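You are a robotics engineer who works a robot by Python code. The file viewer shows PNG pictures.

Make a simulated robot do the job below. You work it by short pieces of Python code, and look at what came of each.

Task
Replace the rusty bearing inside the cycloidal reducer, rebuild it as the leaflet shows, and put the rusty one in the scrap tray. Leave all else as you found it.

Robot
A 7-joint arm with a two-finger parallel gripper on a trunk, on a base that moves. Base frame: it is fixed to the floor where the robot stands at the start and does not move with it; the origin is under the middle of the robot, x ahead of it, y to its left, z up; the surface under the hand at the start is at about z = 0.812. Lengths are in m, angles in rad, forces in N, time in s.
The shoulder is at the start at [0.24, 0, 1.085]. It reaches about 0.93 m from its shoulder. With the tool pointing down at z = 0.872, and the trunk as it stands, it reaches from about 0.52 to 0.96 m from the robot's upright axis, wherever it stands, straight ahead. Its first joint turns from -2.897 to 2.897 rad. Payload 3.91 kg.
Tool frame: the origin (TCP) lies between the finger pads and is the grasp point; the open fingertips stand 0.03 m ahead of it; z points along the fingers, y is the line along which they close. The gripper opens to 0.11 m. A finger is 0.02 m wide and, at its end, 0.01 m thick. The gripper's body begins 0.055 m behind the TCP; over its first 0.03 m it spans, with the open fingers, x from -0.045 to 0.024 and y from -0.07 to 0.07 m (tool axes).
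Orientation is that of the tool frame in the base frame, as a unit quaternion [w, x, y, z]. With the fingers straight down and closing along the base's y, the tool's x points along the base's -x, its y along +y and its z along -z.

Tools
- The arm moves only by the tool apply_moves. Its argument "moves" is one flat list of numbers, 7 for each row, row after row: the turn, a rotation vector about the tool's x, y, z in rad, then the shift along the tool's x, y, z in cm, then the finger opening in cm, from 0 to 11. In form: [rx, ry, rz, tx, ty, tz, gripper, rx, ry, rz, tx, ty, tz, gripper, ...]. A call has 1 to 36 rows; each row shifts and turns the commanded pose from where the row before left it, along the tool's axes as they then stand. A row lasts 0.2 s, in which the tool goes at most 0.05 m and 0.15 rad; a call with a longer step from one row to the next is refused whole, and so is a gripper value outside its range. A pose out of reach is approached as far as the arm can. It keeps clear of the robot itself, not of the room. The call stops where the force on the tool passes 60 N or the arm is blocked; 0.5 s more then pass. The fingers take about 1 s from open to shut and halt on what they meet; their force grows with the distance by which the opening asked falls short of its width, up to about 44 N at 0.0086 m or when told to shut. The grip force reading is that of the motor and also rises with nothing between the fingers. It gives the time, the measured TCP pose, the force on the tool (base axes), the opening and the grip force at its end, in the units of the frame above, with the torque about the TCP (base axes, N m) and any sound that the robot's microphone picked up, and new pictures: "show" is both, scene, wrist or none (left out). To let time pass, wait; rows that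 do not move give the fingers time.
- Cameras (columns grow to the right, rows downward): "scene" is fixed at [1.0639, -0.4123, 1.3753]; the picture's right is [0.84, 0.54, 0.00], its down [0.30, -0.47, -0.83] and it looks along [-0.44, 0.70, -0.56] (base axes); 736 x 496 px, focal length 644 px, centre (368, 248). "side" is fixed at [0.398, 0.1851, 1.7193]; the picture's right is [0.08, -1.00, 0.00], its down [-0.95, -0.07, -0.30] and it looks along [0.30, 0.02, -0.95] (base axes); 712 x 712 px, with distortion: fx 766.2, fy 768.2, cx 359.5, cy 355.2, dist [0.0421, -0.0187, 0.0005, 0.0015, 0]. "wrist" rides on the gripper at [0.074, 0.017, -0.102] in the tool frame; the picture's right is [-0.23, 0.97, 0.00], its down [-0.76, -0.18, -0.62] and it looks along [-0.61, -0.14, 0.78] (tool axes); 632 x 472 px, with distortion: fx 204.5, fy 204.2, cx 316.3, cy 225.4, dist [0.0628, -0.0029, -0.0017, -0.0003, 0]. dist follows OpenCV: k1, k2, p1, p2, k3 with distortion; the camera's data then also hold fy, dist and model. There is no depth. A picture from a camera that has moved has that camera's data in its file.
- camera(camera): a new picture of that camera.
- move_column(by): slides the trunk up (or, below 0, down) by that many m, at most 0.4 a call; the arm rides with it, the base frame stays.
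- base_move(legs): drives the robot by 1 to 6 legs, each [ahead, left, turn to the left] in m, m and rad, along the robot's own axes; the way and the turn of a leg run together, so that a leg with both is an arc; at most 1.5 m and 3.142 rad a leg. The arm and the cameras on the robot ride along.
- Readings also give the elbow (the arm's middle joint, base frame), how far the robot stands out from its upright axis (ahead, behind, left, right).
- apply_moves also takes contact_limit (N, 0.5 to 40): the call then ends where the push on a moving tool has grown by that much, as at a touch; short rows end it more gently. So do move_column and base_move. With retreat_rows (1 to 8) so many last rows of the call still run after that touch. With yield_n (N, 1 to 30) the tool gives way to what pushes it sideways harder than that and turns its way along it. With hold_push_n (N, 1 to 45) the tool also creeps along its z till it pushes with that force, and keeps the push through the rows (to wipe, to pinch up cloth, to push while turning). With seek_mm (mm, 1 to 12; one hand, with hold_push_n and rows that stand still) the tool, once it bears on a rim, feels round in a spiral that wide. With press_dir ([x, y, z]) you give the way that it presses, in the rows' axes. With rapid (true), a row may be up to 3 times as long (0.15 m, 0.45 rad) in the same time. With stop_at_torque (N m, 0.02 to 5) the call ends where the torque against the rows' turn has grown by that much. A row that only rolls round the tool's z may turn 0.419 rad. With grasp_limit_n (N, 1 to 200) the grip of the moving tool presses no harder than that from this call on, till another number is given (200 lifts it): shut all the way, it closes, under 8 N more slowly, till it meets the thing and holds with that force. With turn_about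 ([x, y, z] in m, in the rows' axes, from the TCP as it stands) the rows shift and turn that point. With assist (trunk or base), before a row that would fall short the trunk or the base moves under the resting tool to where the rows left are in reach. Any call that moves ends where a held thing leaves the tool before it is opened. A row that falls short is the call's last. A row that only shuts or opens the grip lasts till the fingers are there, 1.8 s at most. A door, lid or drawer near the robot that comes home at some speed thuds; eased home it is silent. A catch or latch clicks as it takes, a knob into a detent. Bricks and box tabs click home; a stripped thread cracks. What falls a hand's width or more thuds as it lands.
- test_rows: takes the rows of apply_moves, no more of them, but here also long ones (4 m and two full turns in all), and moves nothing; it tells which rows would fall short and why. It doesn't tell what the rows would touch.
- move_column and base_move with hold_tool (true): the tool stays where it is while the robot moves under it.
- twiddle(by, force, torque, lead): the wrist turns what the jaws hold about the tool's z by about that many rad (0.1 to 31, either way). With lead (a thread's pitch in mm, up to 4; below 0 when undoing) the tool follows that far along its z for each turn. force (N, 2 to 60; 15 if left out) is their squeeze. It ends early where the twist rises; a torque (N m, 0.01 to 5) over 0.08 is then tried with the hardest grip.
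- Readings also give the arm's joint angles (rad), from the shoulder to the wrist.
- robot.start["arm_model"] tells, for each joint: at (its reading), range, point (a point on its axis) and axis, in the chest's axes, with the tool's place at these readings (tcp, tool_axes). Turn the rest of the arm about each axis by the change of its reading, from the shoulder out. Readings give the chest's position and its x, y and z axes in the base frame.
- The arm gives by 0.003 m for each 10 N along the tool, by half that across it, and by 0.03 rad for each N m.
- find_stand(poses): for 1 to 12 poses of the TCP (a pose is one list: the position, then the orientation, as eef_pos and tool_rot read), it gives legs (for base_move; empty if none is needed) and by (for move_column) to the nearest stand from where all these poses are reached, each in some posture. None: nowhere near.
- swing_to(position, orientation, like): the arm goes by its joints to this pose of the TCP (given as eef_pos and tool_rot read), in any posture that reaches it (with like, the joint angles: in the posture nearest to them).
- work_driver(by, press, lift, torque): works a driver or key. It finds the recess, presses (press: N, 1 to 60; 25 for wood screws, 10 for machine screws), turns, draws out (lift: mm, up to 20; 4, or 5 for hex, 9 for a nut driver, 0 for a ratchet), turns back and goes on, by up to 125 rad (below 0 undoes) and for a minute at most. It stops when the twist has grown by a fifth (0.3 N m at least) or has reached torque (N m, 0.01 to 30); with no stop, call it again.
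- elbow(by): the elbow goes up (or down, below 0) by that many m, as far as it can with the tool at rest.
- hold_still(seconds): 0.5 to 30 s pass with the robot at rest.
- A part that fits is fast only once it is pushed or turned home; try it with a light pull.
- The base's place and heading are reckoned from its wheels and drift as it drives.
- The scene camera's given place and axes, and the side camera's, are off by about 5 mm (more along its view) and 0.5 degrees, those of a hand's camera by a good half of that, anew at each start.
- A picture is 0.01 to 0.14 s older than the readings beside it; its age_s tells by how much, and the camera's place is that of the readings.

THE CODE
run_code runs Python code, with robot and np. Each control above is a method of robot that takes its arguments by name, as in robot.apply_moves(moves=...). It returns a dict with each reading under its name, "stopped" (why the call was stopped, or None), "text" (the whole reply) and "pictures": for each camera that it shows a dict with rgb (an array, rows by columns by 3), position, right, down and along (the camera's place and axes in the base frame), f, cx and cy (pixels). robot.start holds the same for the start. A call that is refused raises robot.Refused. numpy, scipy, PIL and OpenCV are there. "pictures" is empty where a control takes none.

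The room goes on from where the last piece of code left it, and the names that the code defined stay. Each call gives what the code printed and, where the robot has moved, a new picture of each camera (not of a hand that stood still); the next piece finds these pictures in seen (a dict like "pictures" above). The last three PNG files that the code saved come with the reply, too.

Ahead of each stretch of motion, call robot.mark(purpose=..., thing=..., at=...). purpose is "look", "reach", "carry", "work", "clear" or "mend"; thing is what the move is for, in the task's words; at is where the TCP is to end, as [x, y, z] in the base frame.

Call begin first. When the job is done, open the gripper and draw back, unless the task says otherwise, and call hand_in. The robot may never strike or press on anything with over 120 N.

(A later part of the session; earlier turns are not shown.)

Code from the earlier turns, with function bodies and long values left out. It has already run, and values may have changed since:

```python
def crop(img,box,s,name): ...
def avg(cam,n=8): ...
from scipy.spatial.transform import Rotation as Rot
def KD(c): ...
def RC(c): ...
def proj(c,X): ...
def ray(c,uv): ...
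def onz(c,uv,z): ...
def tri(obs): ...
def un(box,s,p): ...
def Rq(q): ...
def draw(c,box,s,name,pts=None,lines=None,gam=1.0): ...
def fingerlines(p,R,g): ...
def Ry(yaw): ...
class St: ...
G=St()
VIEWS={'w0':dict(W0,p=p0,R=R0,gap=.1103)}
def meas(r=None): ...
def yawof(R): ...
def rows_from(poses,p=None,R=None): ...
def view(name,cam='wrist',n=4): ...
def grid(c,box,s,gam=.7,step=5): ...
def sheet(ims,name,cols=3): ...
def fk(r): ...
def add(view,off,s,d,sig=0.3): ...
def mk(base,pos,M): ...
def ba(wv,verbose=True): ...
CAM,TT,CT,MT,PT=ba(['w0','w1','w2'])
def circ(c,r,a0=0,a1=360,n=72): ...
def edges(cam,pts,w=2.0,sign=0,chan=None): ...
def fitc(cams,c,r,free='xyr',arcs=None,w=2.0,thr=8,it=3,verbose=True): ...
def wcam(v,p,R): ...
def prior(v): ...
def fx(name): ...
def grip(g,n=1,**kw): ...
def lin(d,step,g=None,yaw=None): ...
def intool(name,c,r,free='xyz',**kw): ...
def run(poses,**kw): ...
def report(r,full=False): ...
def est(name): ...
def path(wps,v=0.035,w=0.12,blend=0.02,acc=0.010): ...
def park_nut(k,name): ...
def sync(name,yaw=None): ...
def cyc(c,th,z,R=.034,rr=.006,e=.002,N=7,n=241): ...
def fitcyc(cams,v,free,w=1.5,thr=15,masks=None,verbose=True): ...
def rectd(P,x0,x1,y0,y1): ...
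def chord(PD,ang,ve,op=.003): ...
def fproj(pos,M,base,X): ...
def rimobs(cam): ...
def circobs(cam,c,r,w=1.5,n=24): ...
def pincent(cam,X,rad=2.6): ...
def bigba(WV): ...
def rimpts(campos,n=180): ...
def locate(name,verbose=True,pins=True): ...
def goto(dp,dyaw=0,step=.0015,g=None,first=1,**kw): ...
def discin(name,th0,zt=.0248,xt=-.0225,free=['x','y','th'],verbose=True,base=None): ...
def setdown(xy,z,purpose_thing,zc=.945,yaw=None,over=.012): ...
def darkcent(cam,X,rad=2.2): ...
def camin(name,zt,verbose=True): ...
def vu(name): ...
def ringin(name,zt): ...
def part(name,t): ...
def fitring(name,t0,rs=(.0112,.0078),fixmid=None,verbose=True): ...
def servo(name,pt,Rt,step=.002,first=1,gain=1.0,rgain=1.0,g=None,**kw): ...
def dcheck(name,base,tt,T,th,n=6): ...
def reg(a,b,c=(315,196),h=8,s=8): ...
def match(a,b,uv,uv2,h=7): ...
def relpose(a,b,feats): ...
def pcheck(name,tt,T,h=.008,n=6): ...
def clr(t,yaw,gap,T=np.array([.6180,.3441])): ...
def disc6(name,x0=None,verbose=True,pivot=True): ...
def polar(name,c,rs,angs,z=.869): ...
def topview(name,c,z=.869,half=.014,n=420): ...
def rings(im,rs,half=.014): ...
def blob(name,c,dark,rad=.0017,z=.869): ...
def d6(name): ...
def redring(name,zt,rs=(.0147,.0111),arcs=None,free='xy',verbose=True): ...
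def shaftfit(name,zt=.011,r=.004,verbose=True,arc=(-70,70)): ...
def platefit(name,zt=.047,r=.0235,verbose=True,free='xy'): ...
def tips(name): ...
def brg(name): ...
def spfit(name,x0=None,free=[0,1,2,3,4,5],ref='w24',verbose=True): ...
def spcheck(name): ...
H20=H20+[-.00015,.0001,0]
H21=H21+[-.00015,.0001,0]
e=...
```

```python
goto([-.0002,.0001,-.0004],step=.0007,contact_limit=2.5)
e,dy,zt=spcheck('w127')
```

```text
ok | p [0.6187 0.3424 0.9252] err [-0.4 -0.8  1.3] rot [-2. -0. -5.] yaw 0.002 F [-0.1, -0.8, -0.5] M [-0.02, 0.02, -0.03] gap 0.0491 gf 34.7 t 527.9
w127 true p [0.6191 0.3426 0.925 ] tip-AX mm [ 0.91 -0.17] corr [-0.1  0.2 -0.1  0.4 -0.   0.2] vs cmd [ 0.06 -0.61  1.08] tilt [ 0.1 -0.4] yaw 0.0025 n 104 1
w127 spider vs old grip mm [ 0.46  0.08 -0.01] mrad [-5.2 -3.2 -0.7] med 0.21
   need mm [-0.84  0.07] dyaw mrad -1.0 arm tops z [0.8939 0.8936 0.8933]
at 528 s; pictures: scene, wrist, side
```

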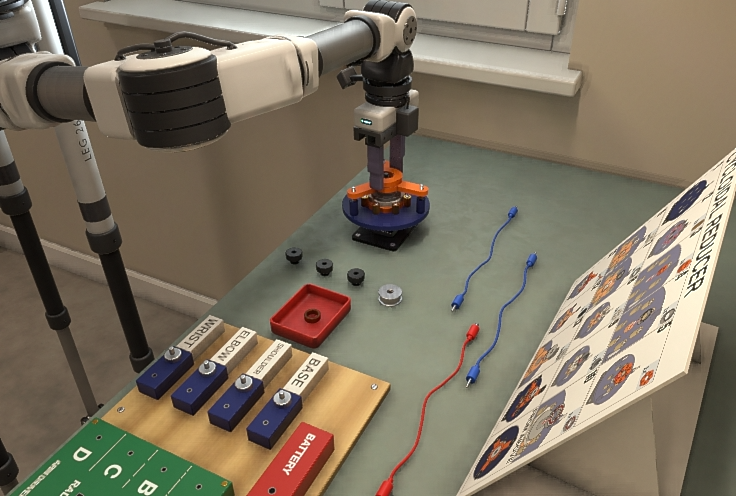

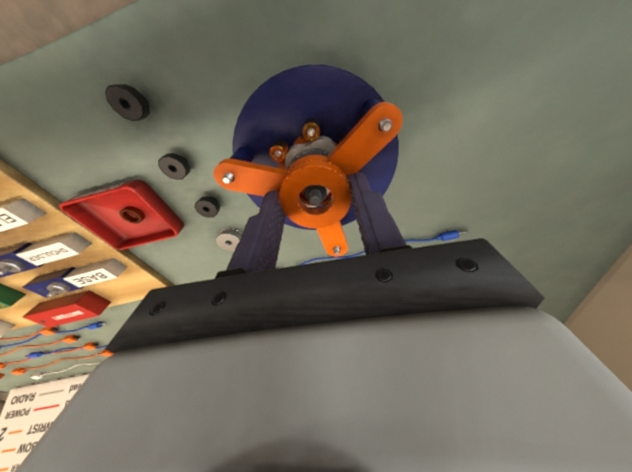

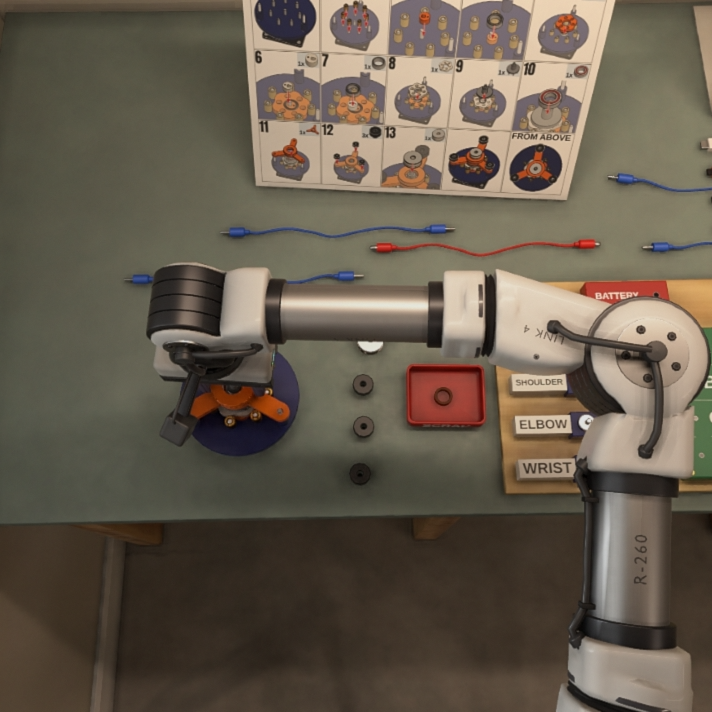

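```python
goto([-.0002,0,-.003],step=.0007,contact_limit=2.5)
if not G.last['stopped']:
    goto([0,0,-.0075],step=.001,contact_limit=3.0)
e,dy,zt=spcheck('w128')
sheet([draw(VIEWS[n],(206,80,426,260),4,None) for n in ['w21','w128']],'a.png',2)
```

```text
ok | p [0.6184 0.3421 0.9214] err [-0.5 -1.1  0.5] rot [-2. -0. -5.] yaw 0.002 F [0.1, 0.5, -0.8] M [-0.02, 0.0, -0.02] gap 0.0491 gf 34.2 t 529.1
STOP | p [0.6194 0.3438 0.9158] err [0.5 0.6 0. ] rot [-2. -0. -5.] yaw 0.002 F [-0.5, -0.2, 0.1] M [-0.02, -0.03, -0.01] gap 0.0491 gf 34.1 t 531.4
    ["stopped in row 8: the force on the tool changed by as much as was asked; the commanded pose now lies on the row's line, as far along as the tool got"]
w128 true p [0.6185 0.3432 0.9159] tip-AX mm [0.31 0.47] corr [-0.2 -0.2  0.2  0.1  0.   0.2] vs cmd [-0.36  0.02  0.06] tilt [ 0.9 -0.1] yaw 0.0030 n 115 1
w128 spider vs old grip mm [0.52 0.1  0.09] mrad [-4.1 -0.2 -1.4] med 0.22
   need mm [-0.19 -0.59] dyaw mrad -2.2 arm tops z [0.8845 0.8844 0.8841]
at 531 s; pictures: scene, wrist, side, a.png
```

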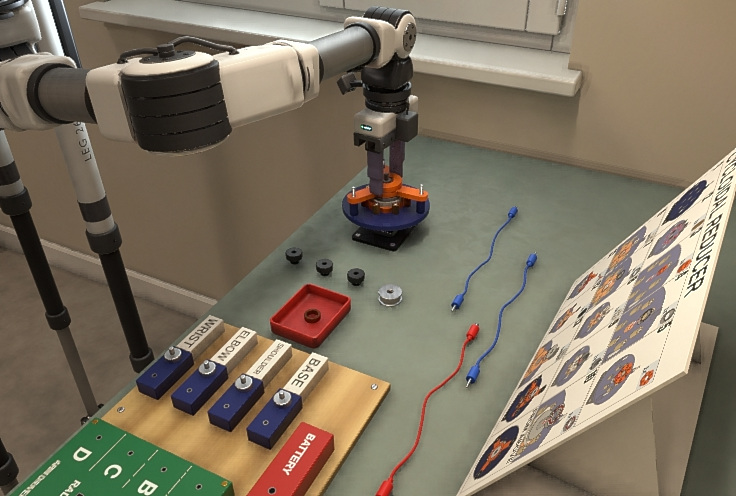

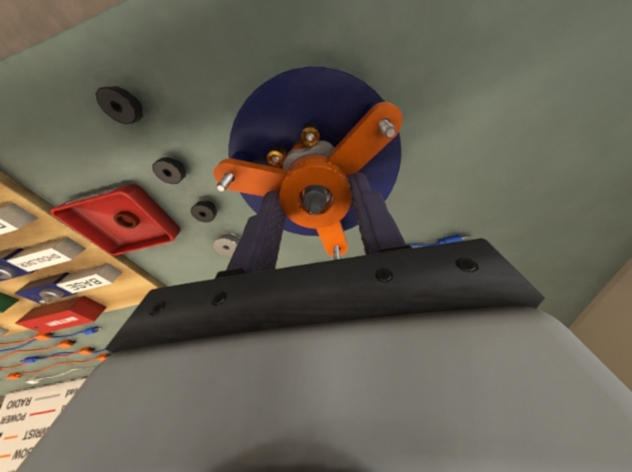

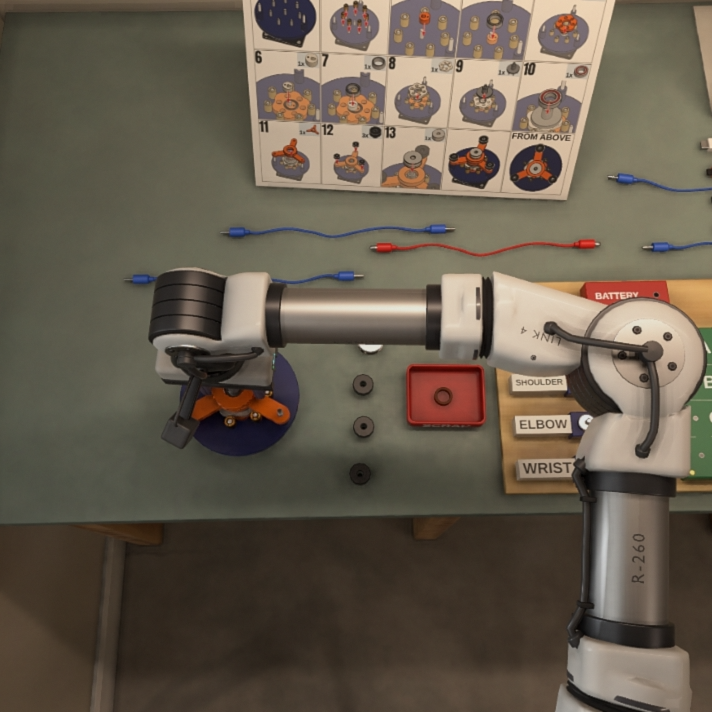

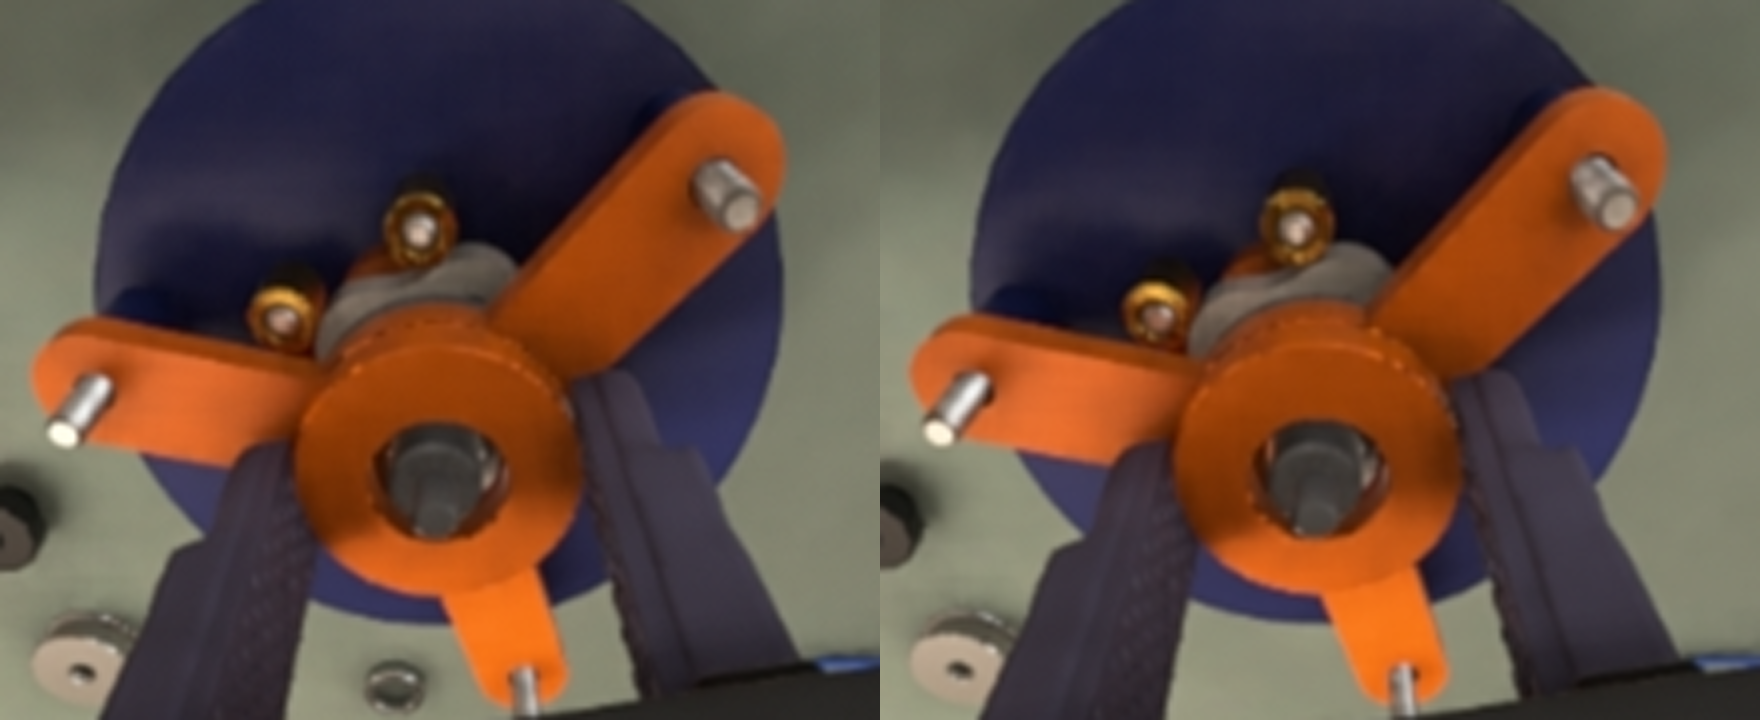

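```python
goto([0,-.0003,0],contact_limit=4)
robot.mark(purpose='clear',thing='orange spider',at=[*G.p[:2],.95])
grip(6.0)
e,dy,zt=spcheck('w129')
ims=[]
for n in ['w8','w9','w10','w11','w12','w13','w14','w15','w16','w17','w18','w19']:
    v=VIEWS[n]; print(n,v['p'],'yaw %.4f'%yawof(v['R']),v['gap'], TT.get(n,(None,))[0])
    ims.append(draw(v,(246,130,386,250),3,None))
sheet(ims,'a.png',4)
view('s129','side',8)
for k,c in dict(A=(.655,.200),B=(.6027,.195),C=(.5448,.195)).items():
    fitc([fx('s129')],[*c,.818],.0125,'xyr',arcs=[[(-90,90)]]);fitc([fx('s129')],[*c,.818],.003,'xyr')
```

```text
ok | p [0.6194 0.3431 0.916 ] err [0.5 0.2 0.2] rot [-2. -0. -5.] yaw 0.002 F [-0.5, 0.5, 0.2] M [0.04, 0.0, -0.02] gap 0.0491 gf 34.1 t 532.0
ok | p [0.6195 0.343  0.916 ] err [0.6 0.1 0.2] rot [-2. -0. -5.] yaw 0.002 F [0.0, 0.4, -0.1] M [0.03, 0.0, 0.03] gap 0.06 gf 0.1 t 532.8
    ['mean force: [0.15, 0.27, 0.01]']
w129 true p [0.6191 0.3423 0.9159] tip-AX mm [ 0.91 -0.43] corr [-0.1 -0.7 -0.1  0.3  0.   0.3] vs cmd [ 0.25 -0.57  0.08] tilt [ 0.3 -0.3] yaw 0.0038 n 116 1
w129 spider vs old grip mm [0.48 0.07 0.19] mrad [-4.8  1.  -0.5] med 0.23
   need mm [-0.83  0.34] dyaw mrad -2.1 arm tops z [0.8843 0.8844 0.8841]
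w8 [0.6781 0.3475 0.923 ] yaw 0.0060 0.05 [0.6776 0.348  0.9237]
w9 [0.6777 0.3485 0.9234] yaw 0.0140 0.039 [0.678  0.3482 0.9244]
w10 [0.6773 0.3482 0.9306] yaw 0.8951 0.0248 [0.6783 0.3486 0.9302]
w11 [0.655  0.2    0.8371] yaw 0.0020 0.0248 [0.6549 0.1999 0.8371]
w12 [0.655  0.2    0.8371] yaw 0.0020 0.0359 [0.6549 0.1999 0.8371]
w13 [0.5851 0.3928 0.9221] yaw -0.0000 0.0359 [0.5839 0.3926 0.9233]
w14 [0.5829 0.3926 0.9257] yaw 1.2198 0.04 [0.5831 0.392  0.9247]
w15 [0.5832 0.391  0.9302] yaw 1.2182 0.0249 [0.5832 0.3917 0.93  ]
w16 [0.6016 0.1948 0.8364] yaw 0.0000 0.0361 [0.6011 0.1954 0.8358]
w17 [0.5936 0.2887 0.922 ] yaw -0.0020 0.0361 [0.5935 0.2879 0.9237]
w18 [0.5941 0.2868 0.9307] yaw 1.0489 0.0248 [0.5937 0.2881 0.9313]
w19 [0.5447 0.1951 0.8378] yaw 0.0040 0.0357 [0.545  0.1952 0.8378]
circle [0.654  0.1997 0.818 ] r 0.01299 med px 0.11 n 36
circle [0.6544 0.1998 0.818 ] r 0.00390 med px 0.08 n 72
circle [0.6017 0.195  0.818 ] r 0.01281 med px 0.10 n 36
circle [0.6016 0.195  0.818 ] r 0.00395 med px 0.01 n 72
circle [0.5443 0.1949 0.818 ] r 0.01287 med px 0.10 n 36
circle [0.5428 0.1949 0.818 ] r 0.00237 med px 0.10 n 72
at 533 s; pictures: scene, wrist, side, a.png
```

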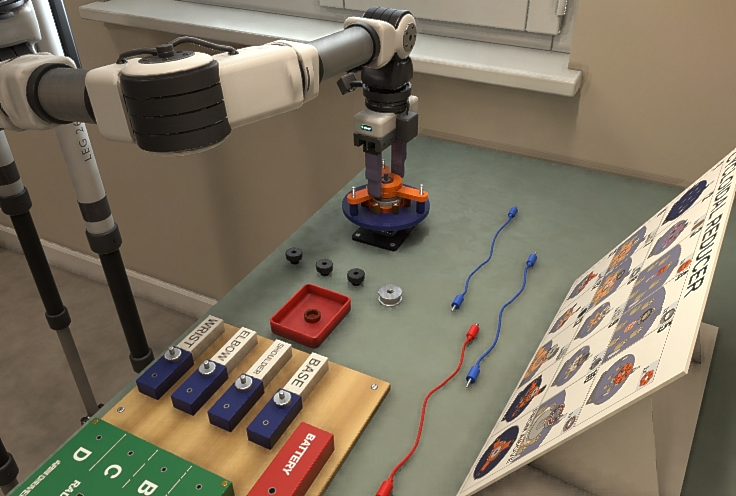

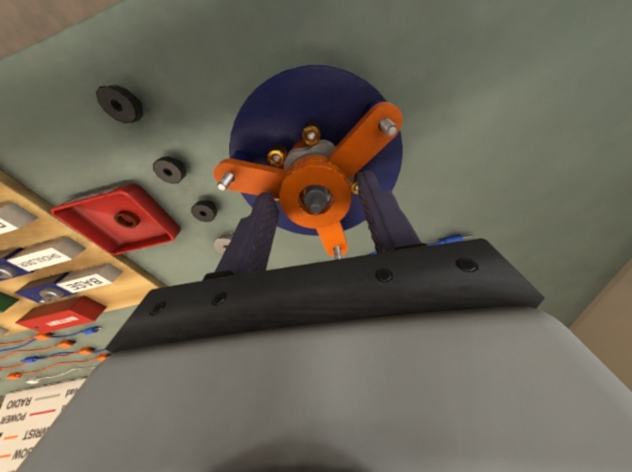

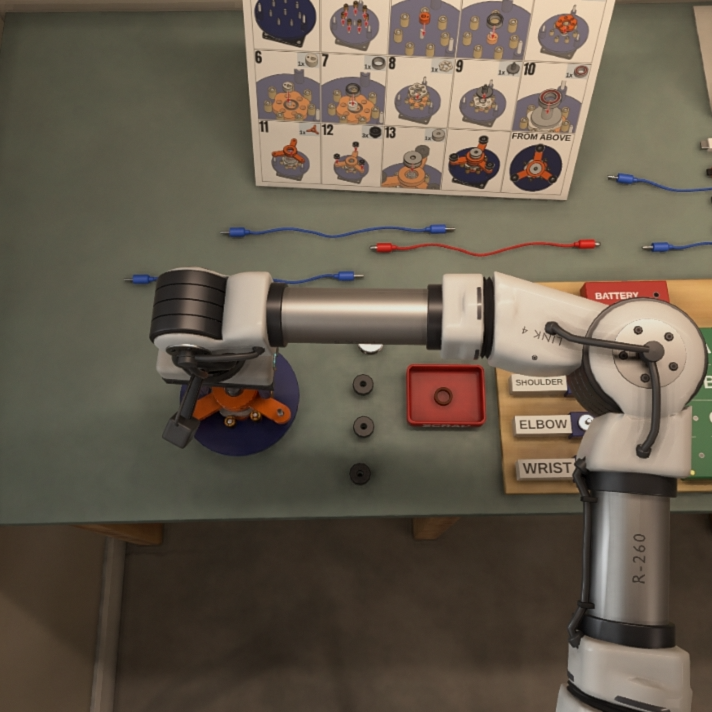

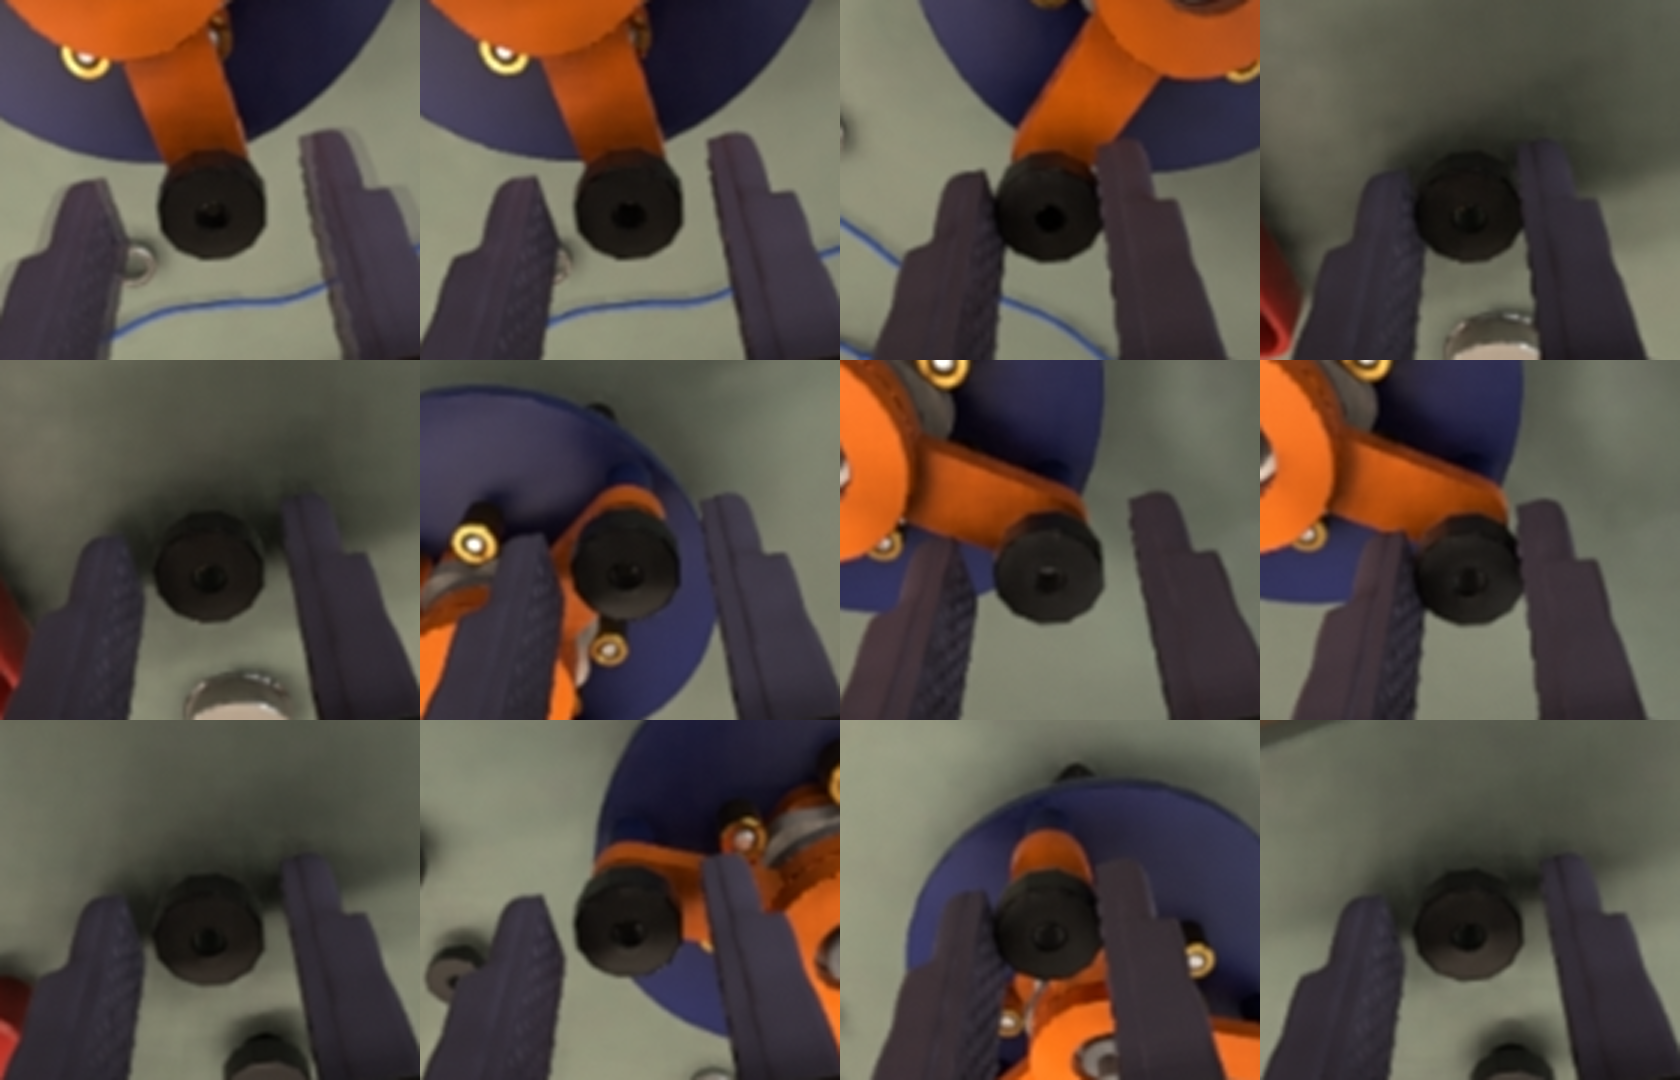

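```python
def nutin(name,zt=.0195,verbose=True):
    p,R=TT[name]; yw=np.degrees(yawof(R))
    c,r=fitc([CAM[name]],p+R@[0,0,zt],.0127,'xy',arcs=[[(yw-65,yw+65)]],w=2.5,thr=8,verbose=False); t=R.T@(c-p)
    cam=dict(CAM[name]); cam['rgb']=np.clip(cam['rgb'].astype(float)*4,0,255).astype(np.uint8)
    c2,r2=fitc([cam],c,.0037,'xyr',w=1.5,thr=8,verbose=False); t2=R.T@(c2-p)
    if verbose: print(name,'nut in tool: rim',(t*1000).round(2),'hole',(t2*1000).round(2),'r %.2f'%(r2*1000),'world',c.round(4))
    return t
for n in ['w9','w10','w11','w12','w14','w15','w16','w18','w19']: nutin(n)
NT=dict(A=(.6549,.2000),B=(.6016,.1951),C=(.5448,.1951))
robot.mark(purpose='reach',thing='thumb nut 1',at=[*NT['A'],.837])
run(path([((*G.p[:2],.955),None,None),((*NT['A'],.945),0.003,3.6),((*NT['A'],.8375),None,None)],blend=.02,acc=.008,v=.035))
view('w130',n=6);est('w130');t=nutin('w130')
```

```text
w9 nut in tool: rim [ 0.72  0.01 19.5 ] hole [ 0.04 -0.1  19.5 ] r 3.91 world [0.6773 0.3483 0.9049]
w10 nut in tool: rim [-0.06 -0.08 19.5 ] hole [-0.65  0.2  19.5 ] r 3.48 world [0.6783 0.3485 0.9107]
w11 nut in tool: rim [-0.09  0.02 19.5 ] hole [-1.19  0.03 19.49] r 3.58 world [0.6549 0.2    0.8176]
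w12 nut in tool: rim [-0.09  0.   19.5 ] hole [-0.77  0.35 19.5 ] r 3.81 world [0.6549 0.2    0.8176]
w14 nut in tool: rim [-0.58 -0.21 19.5 ] hole [-0.94  0.38 19.49] r 3.64 world [0.5836 0.3923 0.9052]
w15 nut in tool: rim [-1.15 -0.28 19.5 ] hole [-1.31 -0.7  19.51] r 4.00 world [0.584  0.3926 0.9105]
w16 nut in tool: rim [-1.38 -0.31 19.51] hole [-1.66  0.09 19.51] r 3.78 world [0.6027 0.195  0.8163]
w18 nut in tool: rim [ 0.26 -0.02 19.5 ] hole [-0.54 -0.24 19.5 ] r 3.67 world [0.5937 0.288  0.9118]
w19 nut in tool: rim [ 0.22 -0.11 19.5 ] hole [-0.1   0.26 19.5 ] r 3.80 world [0.5448 0.1951 0.8183]
ok | p [0.6546 0.1987 0.837 ] err [-0.3 -1.3 -0.5] rot [ 2. -6. -1.] yaw 0.002 F [0.8, 0.3, 0.0] M [-0.02, -0.01, 0.01] gap 0.0357 gf 0.1 t 535.9
w130 nut in tool: rim [ 0.97 -0.02 19.5 ] hole [ 0.4  0.3 19.5] r 3.84 world [0.6535 0.1993 0.8175]
at 536 s; pictures: scene, wrist, side
```

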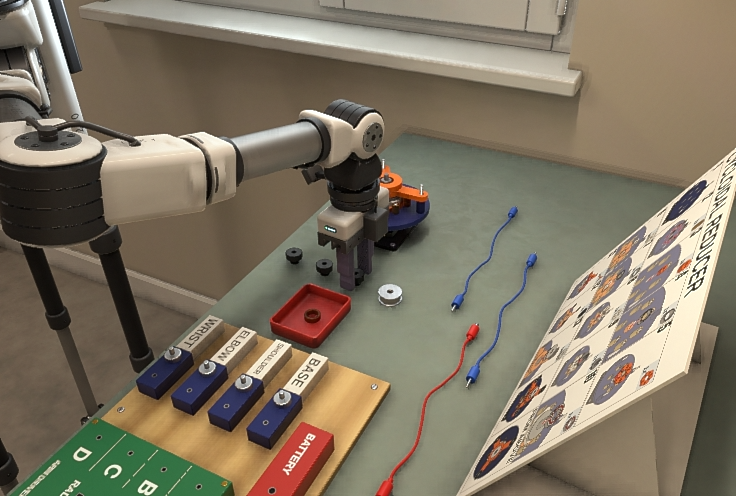

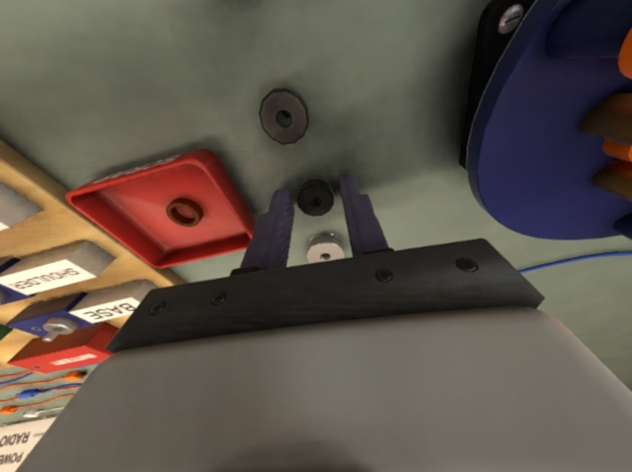

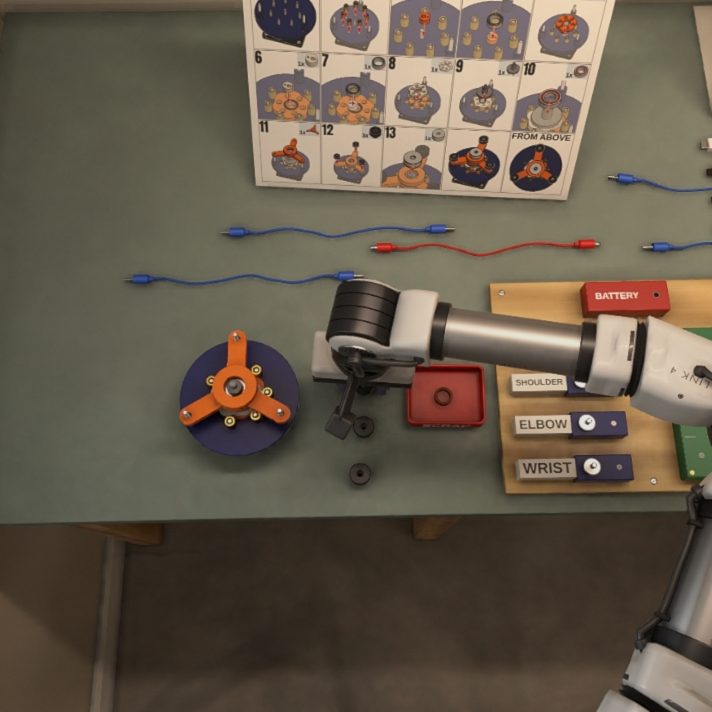

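```python
d=np.array([-.0004,0,0])
run([(G.p+d,G.R.copy(),3.6),(G.p+d,G.R.copy(),0)],grasp_limit_n=20)
view('w131',n=6);est('w131');t=nutin('w131')
STUD=dict(A=np.array([.6782,.3483]),B=np.array([.5834,.3916]),C=np.array([.5935,.2878]))
tp=STUD['A']-(Ry(0)@t)[:2]
robot.mark(purpose='carry',thing='thumb nut 1',at=[*tp,.927])
run(path([((*G.p[:2],.955),None,None),((*tp,.957),None,None),((*tp,.9435),None,None)],blend=.012,acc=.008,v=.035))
view('w132',n=6);locate('w132');t=nutin('w132');view('c132','scene',8);view('s132','side',6)
p,R=TT['w132'];print('bottom',p+R@(t+[0,0,.019]))
a=draw(CAM['w132'],(266,140,366,240),8,None,lines=[circ([*STUD['A'],.9006],.003),circ([*STUD['A'],.8845],.003)],gam=.6)
b=draw(fx('c132'),(400,155,445,205),16,None,lines=[circ([*STUD['A'],.9006],.003),circ(p+R@(t+[0,0,.019]),.006),circ(p+R@t,.0127)],gam=.7)
sheet([a,b],'a.png',2)
```

```text
ok | p [0.6546 0.1987 0.8368] err [ 0.1 -1.3 -0.7] rot [ 2. -6. -1.] yaw 0.002 F [0.8, -0.2, -0.3] M [-0.01, -0.04, 0.0] gap 0.0251 gf 17.2 t 537.3
w131 nut in tool: rim [ 0.34 -0.19 19.5 ] hole [ 0.07 -0.18 19.5 ] r 4.25 world [0.6541 0.1992 0.8173]
ok | p [0.6768 0.3464 0.944 ] err [-1.7 -2.1  0.5] rot [-2. -2.  1.] yaw 0.004 F [-0.3, 0.1, -0.5] M [0.02, 0.01, 0.0] gap 0.0251 gf 16.6 t 540.2
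w132 true p [0.6775 0.3476 0.9446] tip-AX mm [59.21  4.76] corr [ 0.4  1.   0.3  0.2 -0.  -0.5] vs cmd [-1.08 -0.93  1.05] tilt [-0.6 -1.4] yaw 0.0041 n 101 3
w132 nut in tool: rim [ 0.49 -0.19 19.5 ] hole [ 0.07 -0.25 19.5 ] r 3.92 world [0.677  0.3473 0.9251]
bottom [0.677  0.3473 0.9061]
at 540 s; pictures: scene, wrist, side, a.png
```

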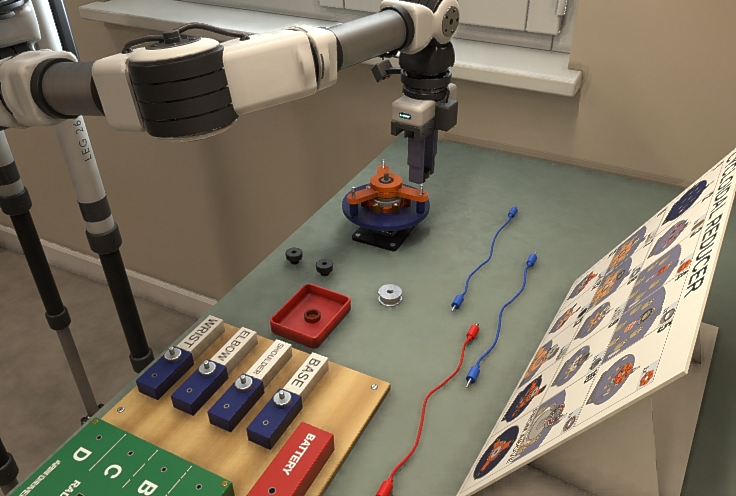

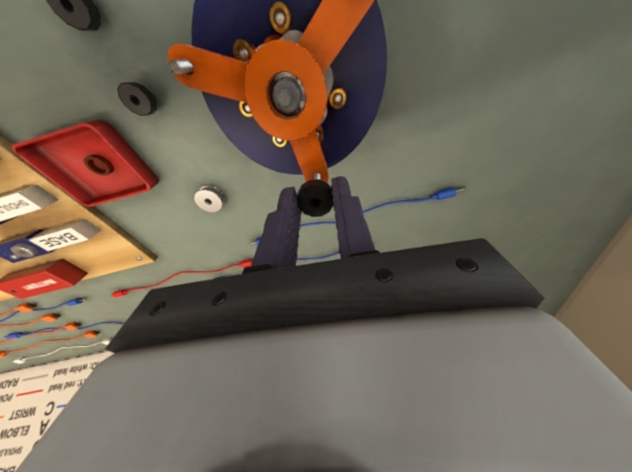

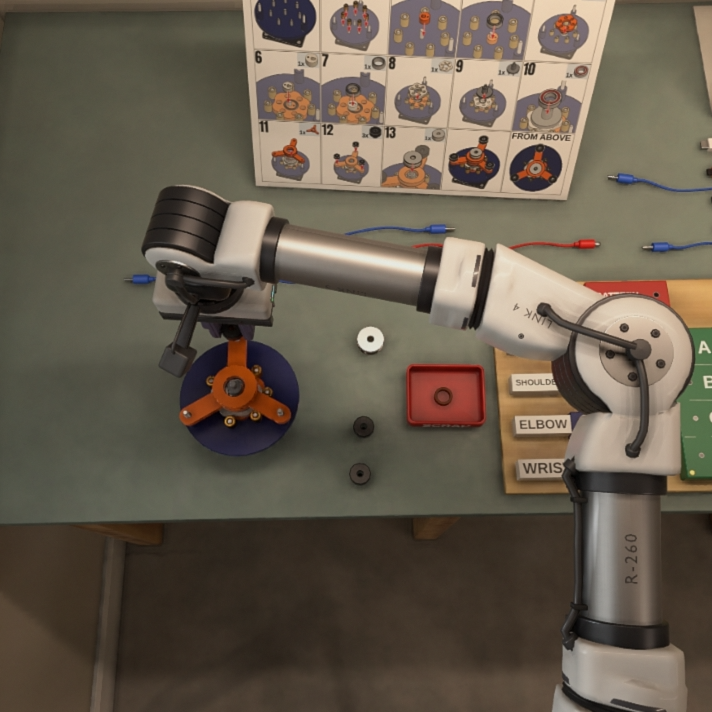

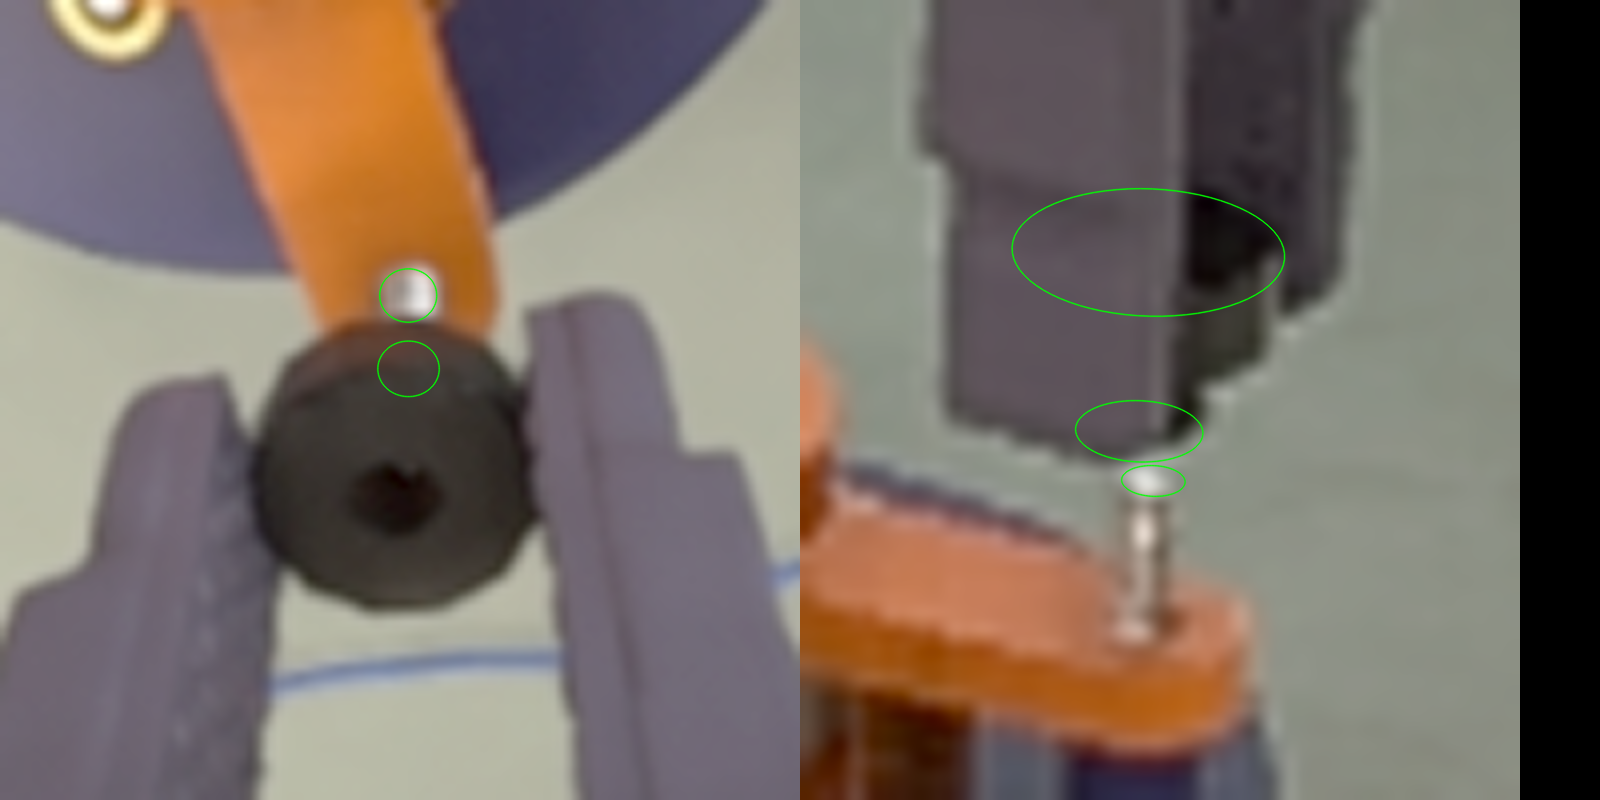

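```python
STUD['A']=np.array([.6780,.3484])
def ncheck(name,k):
    view(name,n=5);p,R=locate(name);t=nutin(name,verbose=False);b=p+R@(t+[0,0,.019]);e=STUD[k]-b[:2]
    print('   nut in tool',(t*1000).round(2),'need',(e*1000).round(2),'bottom %.4f'%b[2]);return e,b[2]
goto([.0006,.0007,-.004],step=.002,contact_limit=2.0)
e,zb=ncheck('w133','A')
if np.linalg.norm(e)<.0006:
    goto([0,0,-.004],step=.0008,contact_limit=2.0)
    if not G.last['stopped']: goto([0,0,-.013],step=.0013,contact_limit=2.5)
    e,zb=ncheck('w134','A')
```

```text
ok | p [0.678  0.3491 0.9393] err [-1.1 -0.1 -0.2] rot [-2. -0.  1.] yaw 0.004 F [-0.7, -1.1, 0.1] M [0.0, 0.0, 0.02] gap 0.0251 gf 17.0 t 541.1
w133 true p [0.6783 0.3482 0.9395] tip-AX mm [60.05  5.49] corr [-0.1 -0.5 -0.2  0.3  0.4 -0.2] vs cmd [-0.82 -0.95  0.01] tilt [-1.3 -0.2] yaw 0.0035 n 99 1
   nut in tool [ 0.52 -0.14 19.5 ] need [0.25 0.31] bottom 0.9010
ok | p [0.678  0.3495 0.9341] err [-1.1  0.3 -1.4] rot [-2. -2.  1.] yaw 0.004 F [0.7, -0.3, -0.6] M [0.0, -0.03, 0.0] gap 0.0251 gf 17.2 t 542.5
STOP | p [0.6786 0.3484 0.9264] err [-0.5 -0.8  0. ] rot [-2. -2.  1.] yaw 0.004 F [0.2, -0.9, 0.7] M [-0.02, 0.01, 0.02] gap 0.0251 gf 17.0 t 544.8
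    ["stopped in row 9: the force on the tool changed by as much as was asked; the commanded pose now lies on the row's line, as far along as the tool got"]
w134 true p [0.6785 0.3484 0.9258] tip-AX mm [60.22  5.67] corr [-0.4 -0.2 -0.3  0.6  0.6 -0.4] vs cmd [-0.68 -0.75 -0.62] tilt [ 0.  -0.7] yaw 0.0043 n 97 1
   nut in tool [ 0.67 -0.21 19.5 ] need [0.22 0.2 ] bottom 0.8873
at 545 s; pictures: scene, wrist, side
```

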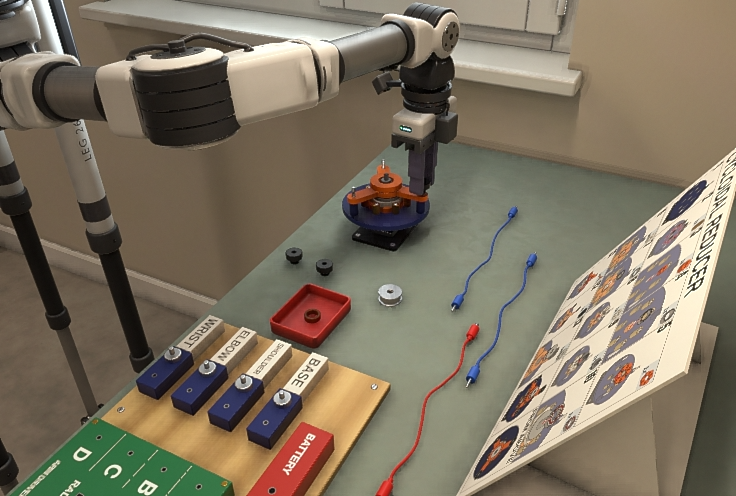

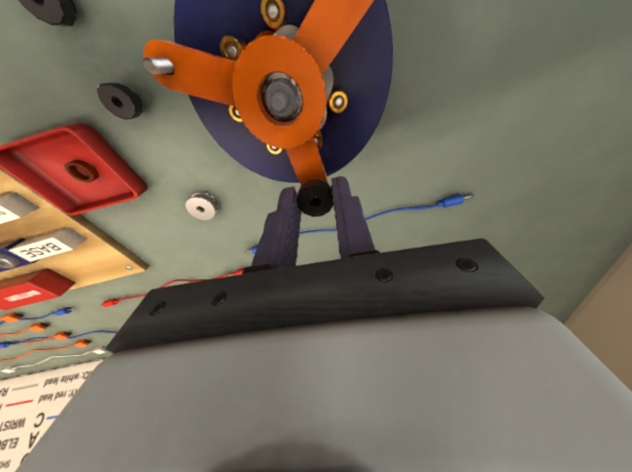

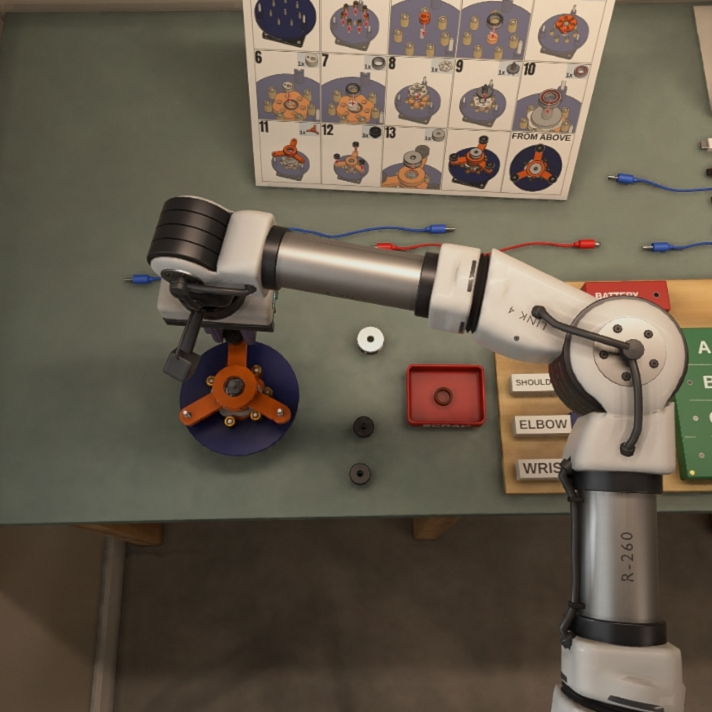

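```python
robot.mark(purpose='work',thing='thumb nut 1',at=[*G.p[:2],.9233])
TWL=[]
def tw(by=22,torque=.3):
    r=robot.twiddle(by=by,force=20,lead=1.0,torque=torque); G.last=r; TWL.append(r)
    print(r['eef_pos'],'yaw %.3f'%yawof(meas(r)[1]),r['finger_gap'],r['ft_force'],r['moment'],r['clock'],r['stopped']); print([l for l in r['text'].split('\n')][15:]); return r
r=tw()
print(r['text'])
view('w135',n=5);p,R=locate('w135');nutin('w135');view('c135','scene',8)
sheet([draw(fx(n),(400,170,445,220),16,None,gam=.7) for n in ['c6','c135']],'a.png',2)
```

```text
[0.6777, 0.3489, 0.9222] yaw -2.671 0.0396 [-0.1, 0.4, -0.3] [0.01, -0.04, 0.02] 611.5 the twist at the wrist rose to the torque asked for
['fingers rolled: 18.919', 'strokes: 8', 'stopped: the twist at the wrist rose to the torque asked for']
clock: 611.5
eef_pos: [0.6777, 0.3489, 0.9222]
tool_rot: [0.005, 0.972, 0.233, -0.001]
ft_force: [-0.1, 0.4, -0.3]
mean force: [0.26, 0.12, -0.1]
moment: [0.01, -0.04, 0.02]
finger_gap: 0.0396
grip_force: 0.1
joint angles: [0.091, 1.85, -1.751, 1.555, -1.285, 1.41, 0.944]
elbow: [0.5925, 0.0004, 1.1736]
trunk travel left (down, up): [-0.6, 0.083]
robot x, y, heading: [0.0012, -0.0026, 0.001]
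stands out: [0.776, 0.34, 0.41, 0.34]
chest position: [0.1404, -0.0015, 1.0846]
chest axes: [[1.0, 0.0, 0.0], [0.0, 1.0, 0.0], [0.0, 0.0, 1.0]]
fingers rolled: 18.919
strokes: 8
stopped: the twist at the wrist rose to the torque asked for
w135 true p [0.6779 0.3487 0.9224] tip-AX mm [59.67  5.68] corr [ 1.1 -0.1 -0.1 -0.4 -0.3 -0. ] vs cmd [-1.23 -0.45 -4.01] tilt [ -0.1 -10.2] yaw -2.6698 n 71 2
w135 nut in tool: rim [-0.01 -0.05 19.5 ] hole [-0.35 -0.28 19.5 ] r 3.65 world [0.6779 0.3486 0.9029]
at 611 s; pictures: scene, wrist, side, a.png
```

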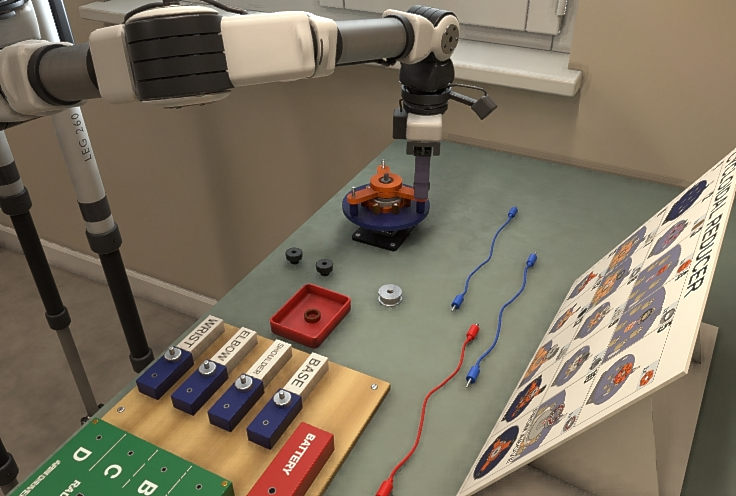

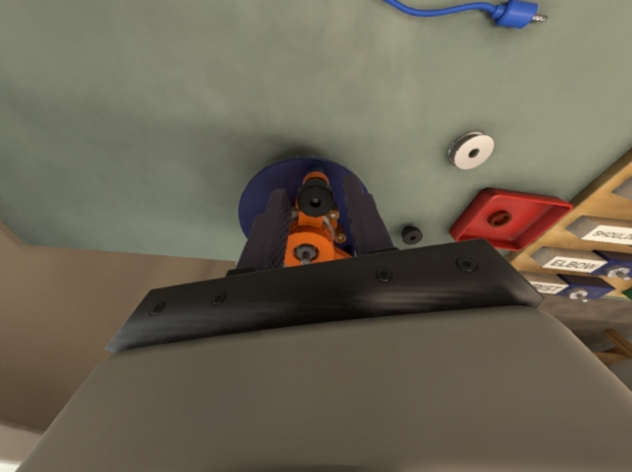

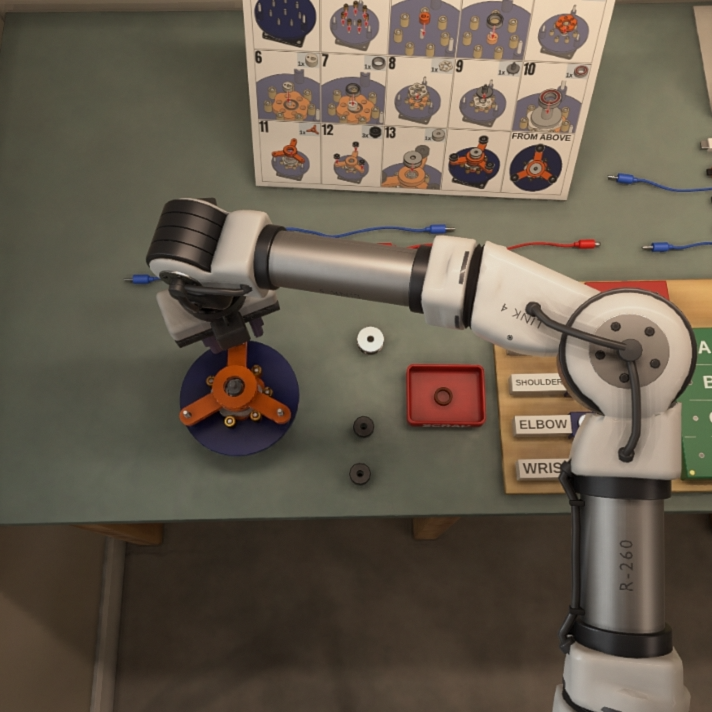

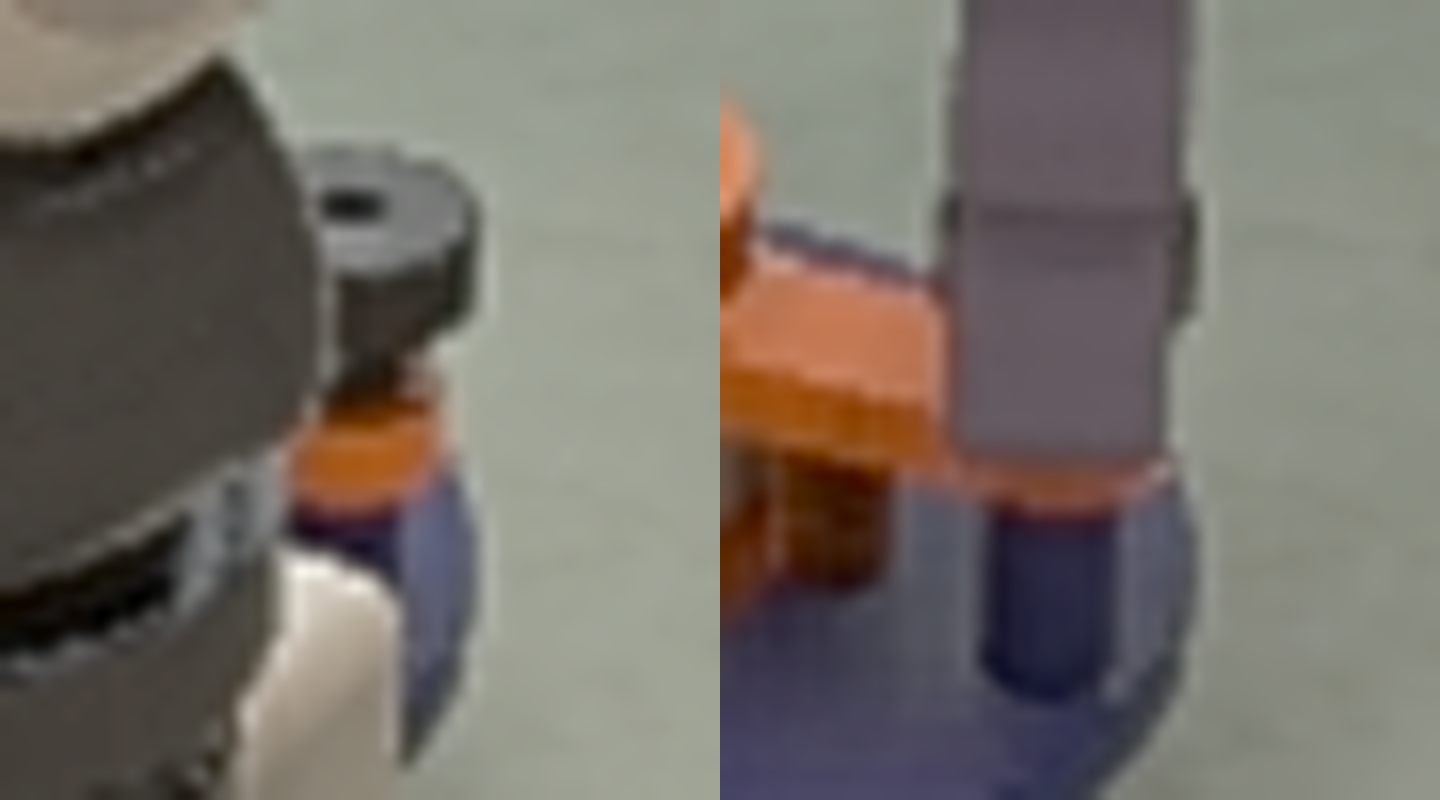

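```python
def sync2(name):
    p,R=TT[name]; pm,Rm=meas(); G.p=(p+pm)/2; G.R=Rot.from_matrix([R,Rm]).mean().as_matrix(); G.g=round(G.last['finger_gap']*100,1)
sync2('w135')
robot.mark(purpose='reach',thing='thumb nut 2',at=[*NT['B'],.837])
run(path([((*G.p[:2],.96),None,None),((*NT['B'],.93),-0.15,3.6),((*NT['B'],.845),0.0,None)],blend=.02,acc=.008,v=.035,w=.145))
view('w136',n=6);p,R=est('w136');t=nutin('w136',zt=p[2]-.8175);print(R[:2,2])
```

```text
ok | p [0.6012 0.1961 0.8445] err [-0.4  1.  -0.5] rot [-2. -2. -4.] yaw -0.004 F [-0.6, -0.3, 0.1] M [-0.01, 0.0, 0.0] gap 0.0357 gf 0.1 t 617.0
w136 nut in tool: rim [-0.62 -0.58 27.35] hole [-0.94 -0.13 27.35] r 3.82 world [0.6013 0.1949 0.8175]
[ 0.001  -0.0013]
at 617 s; pictures: scene, wrist, side
```

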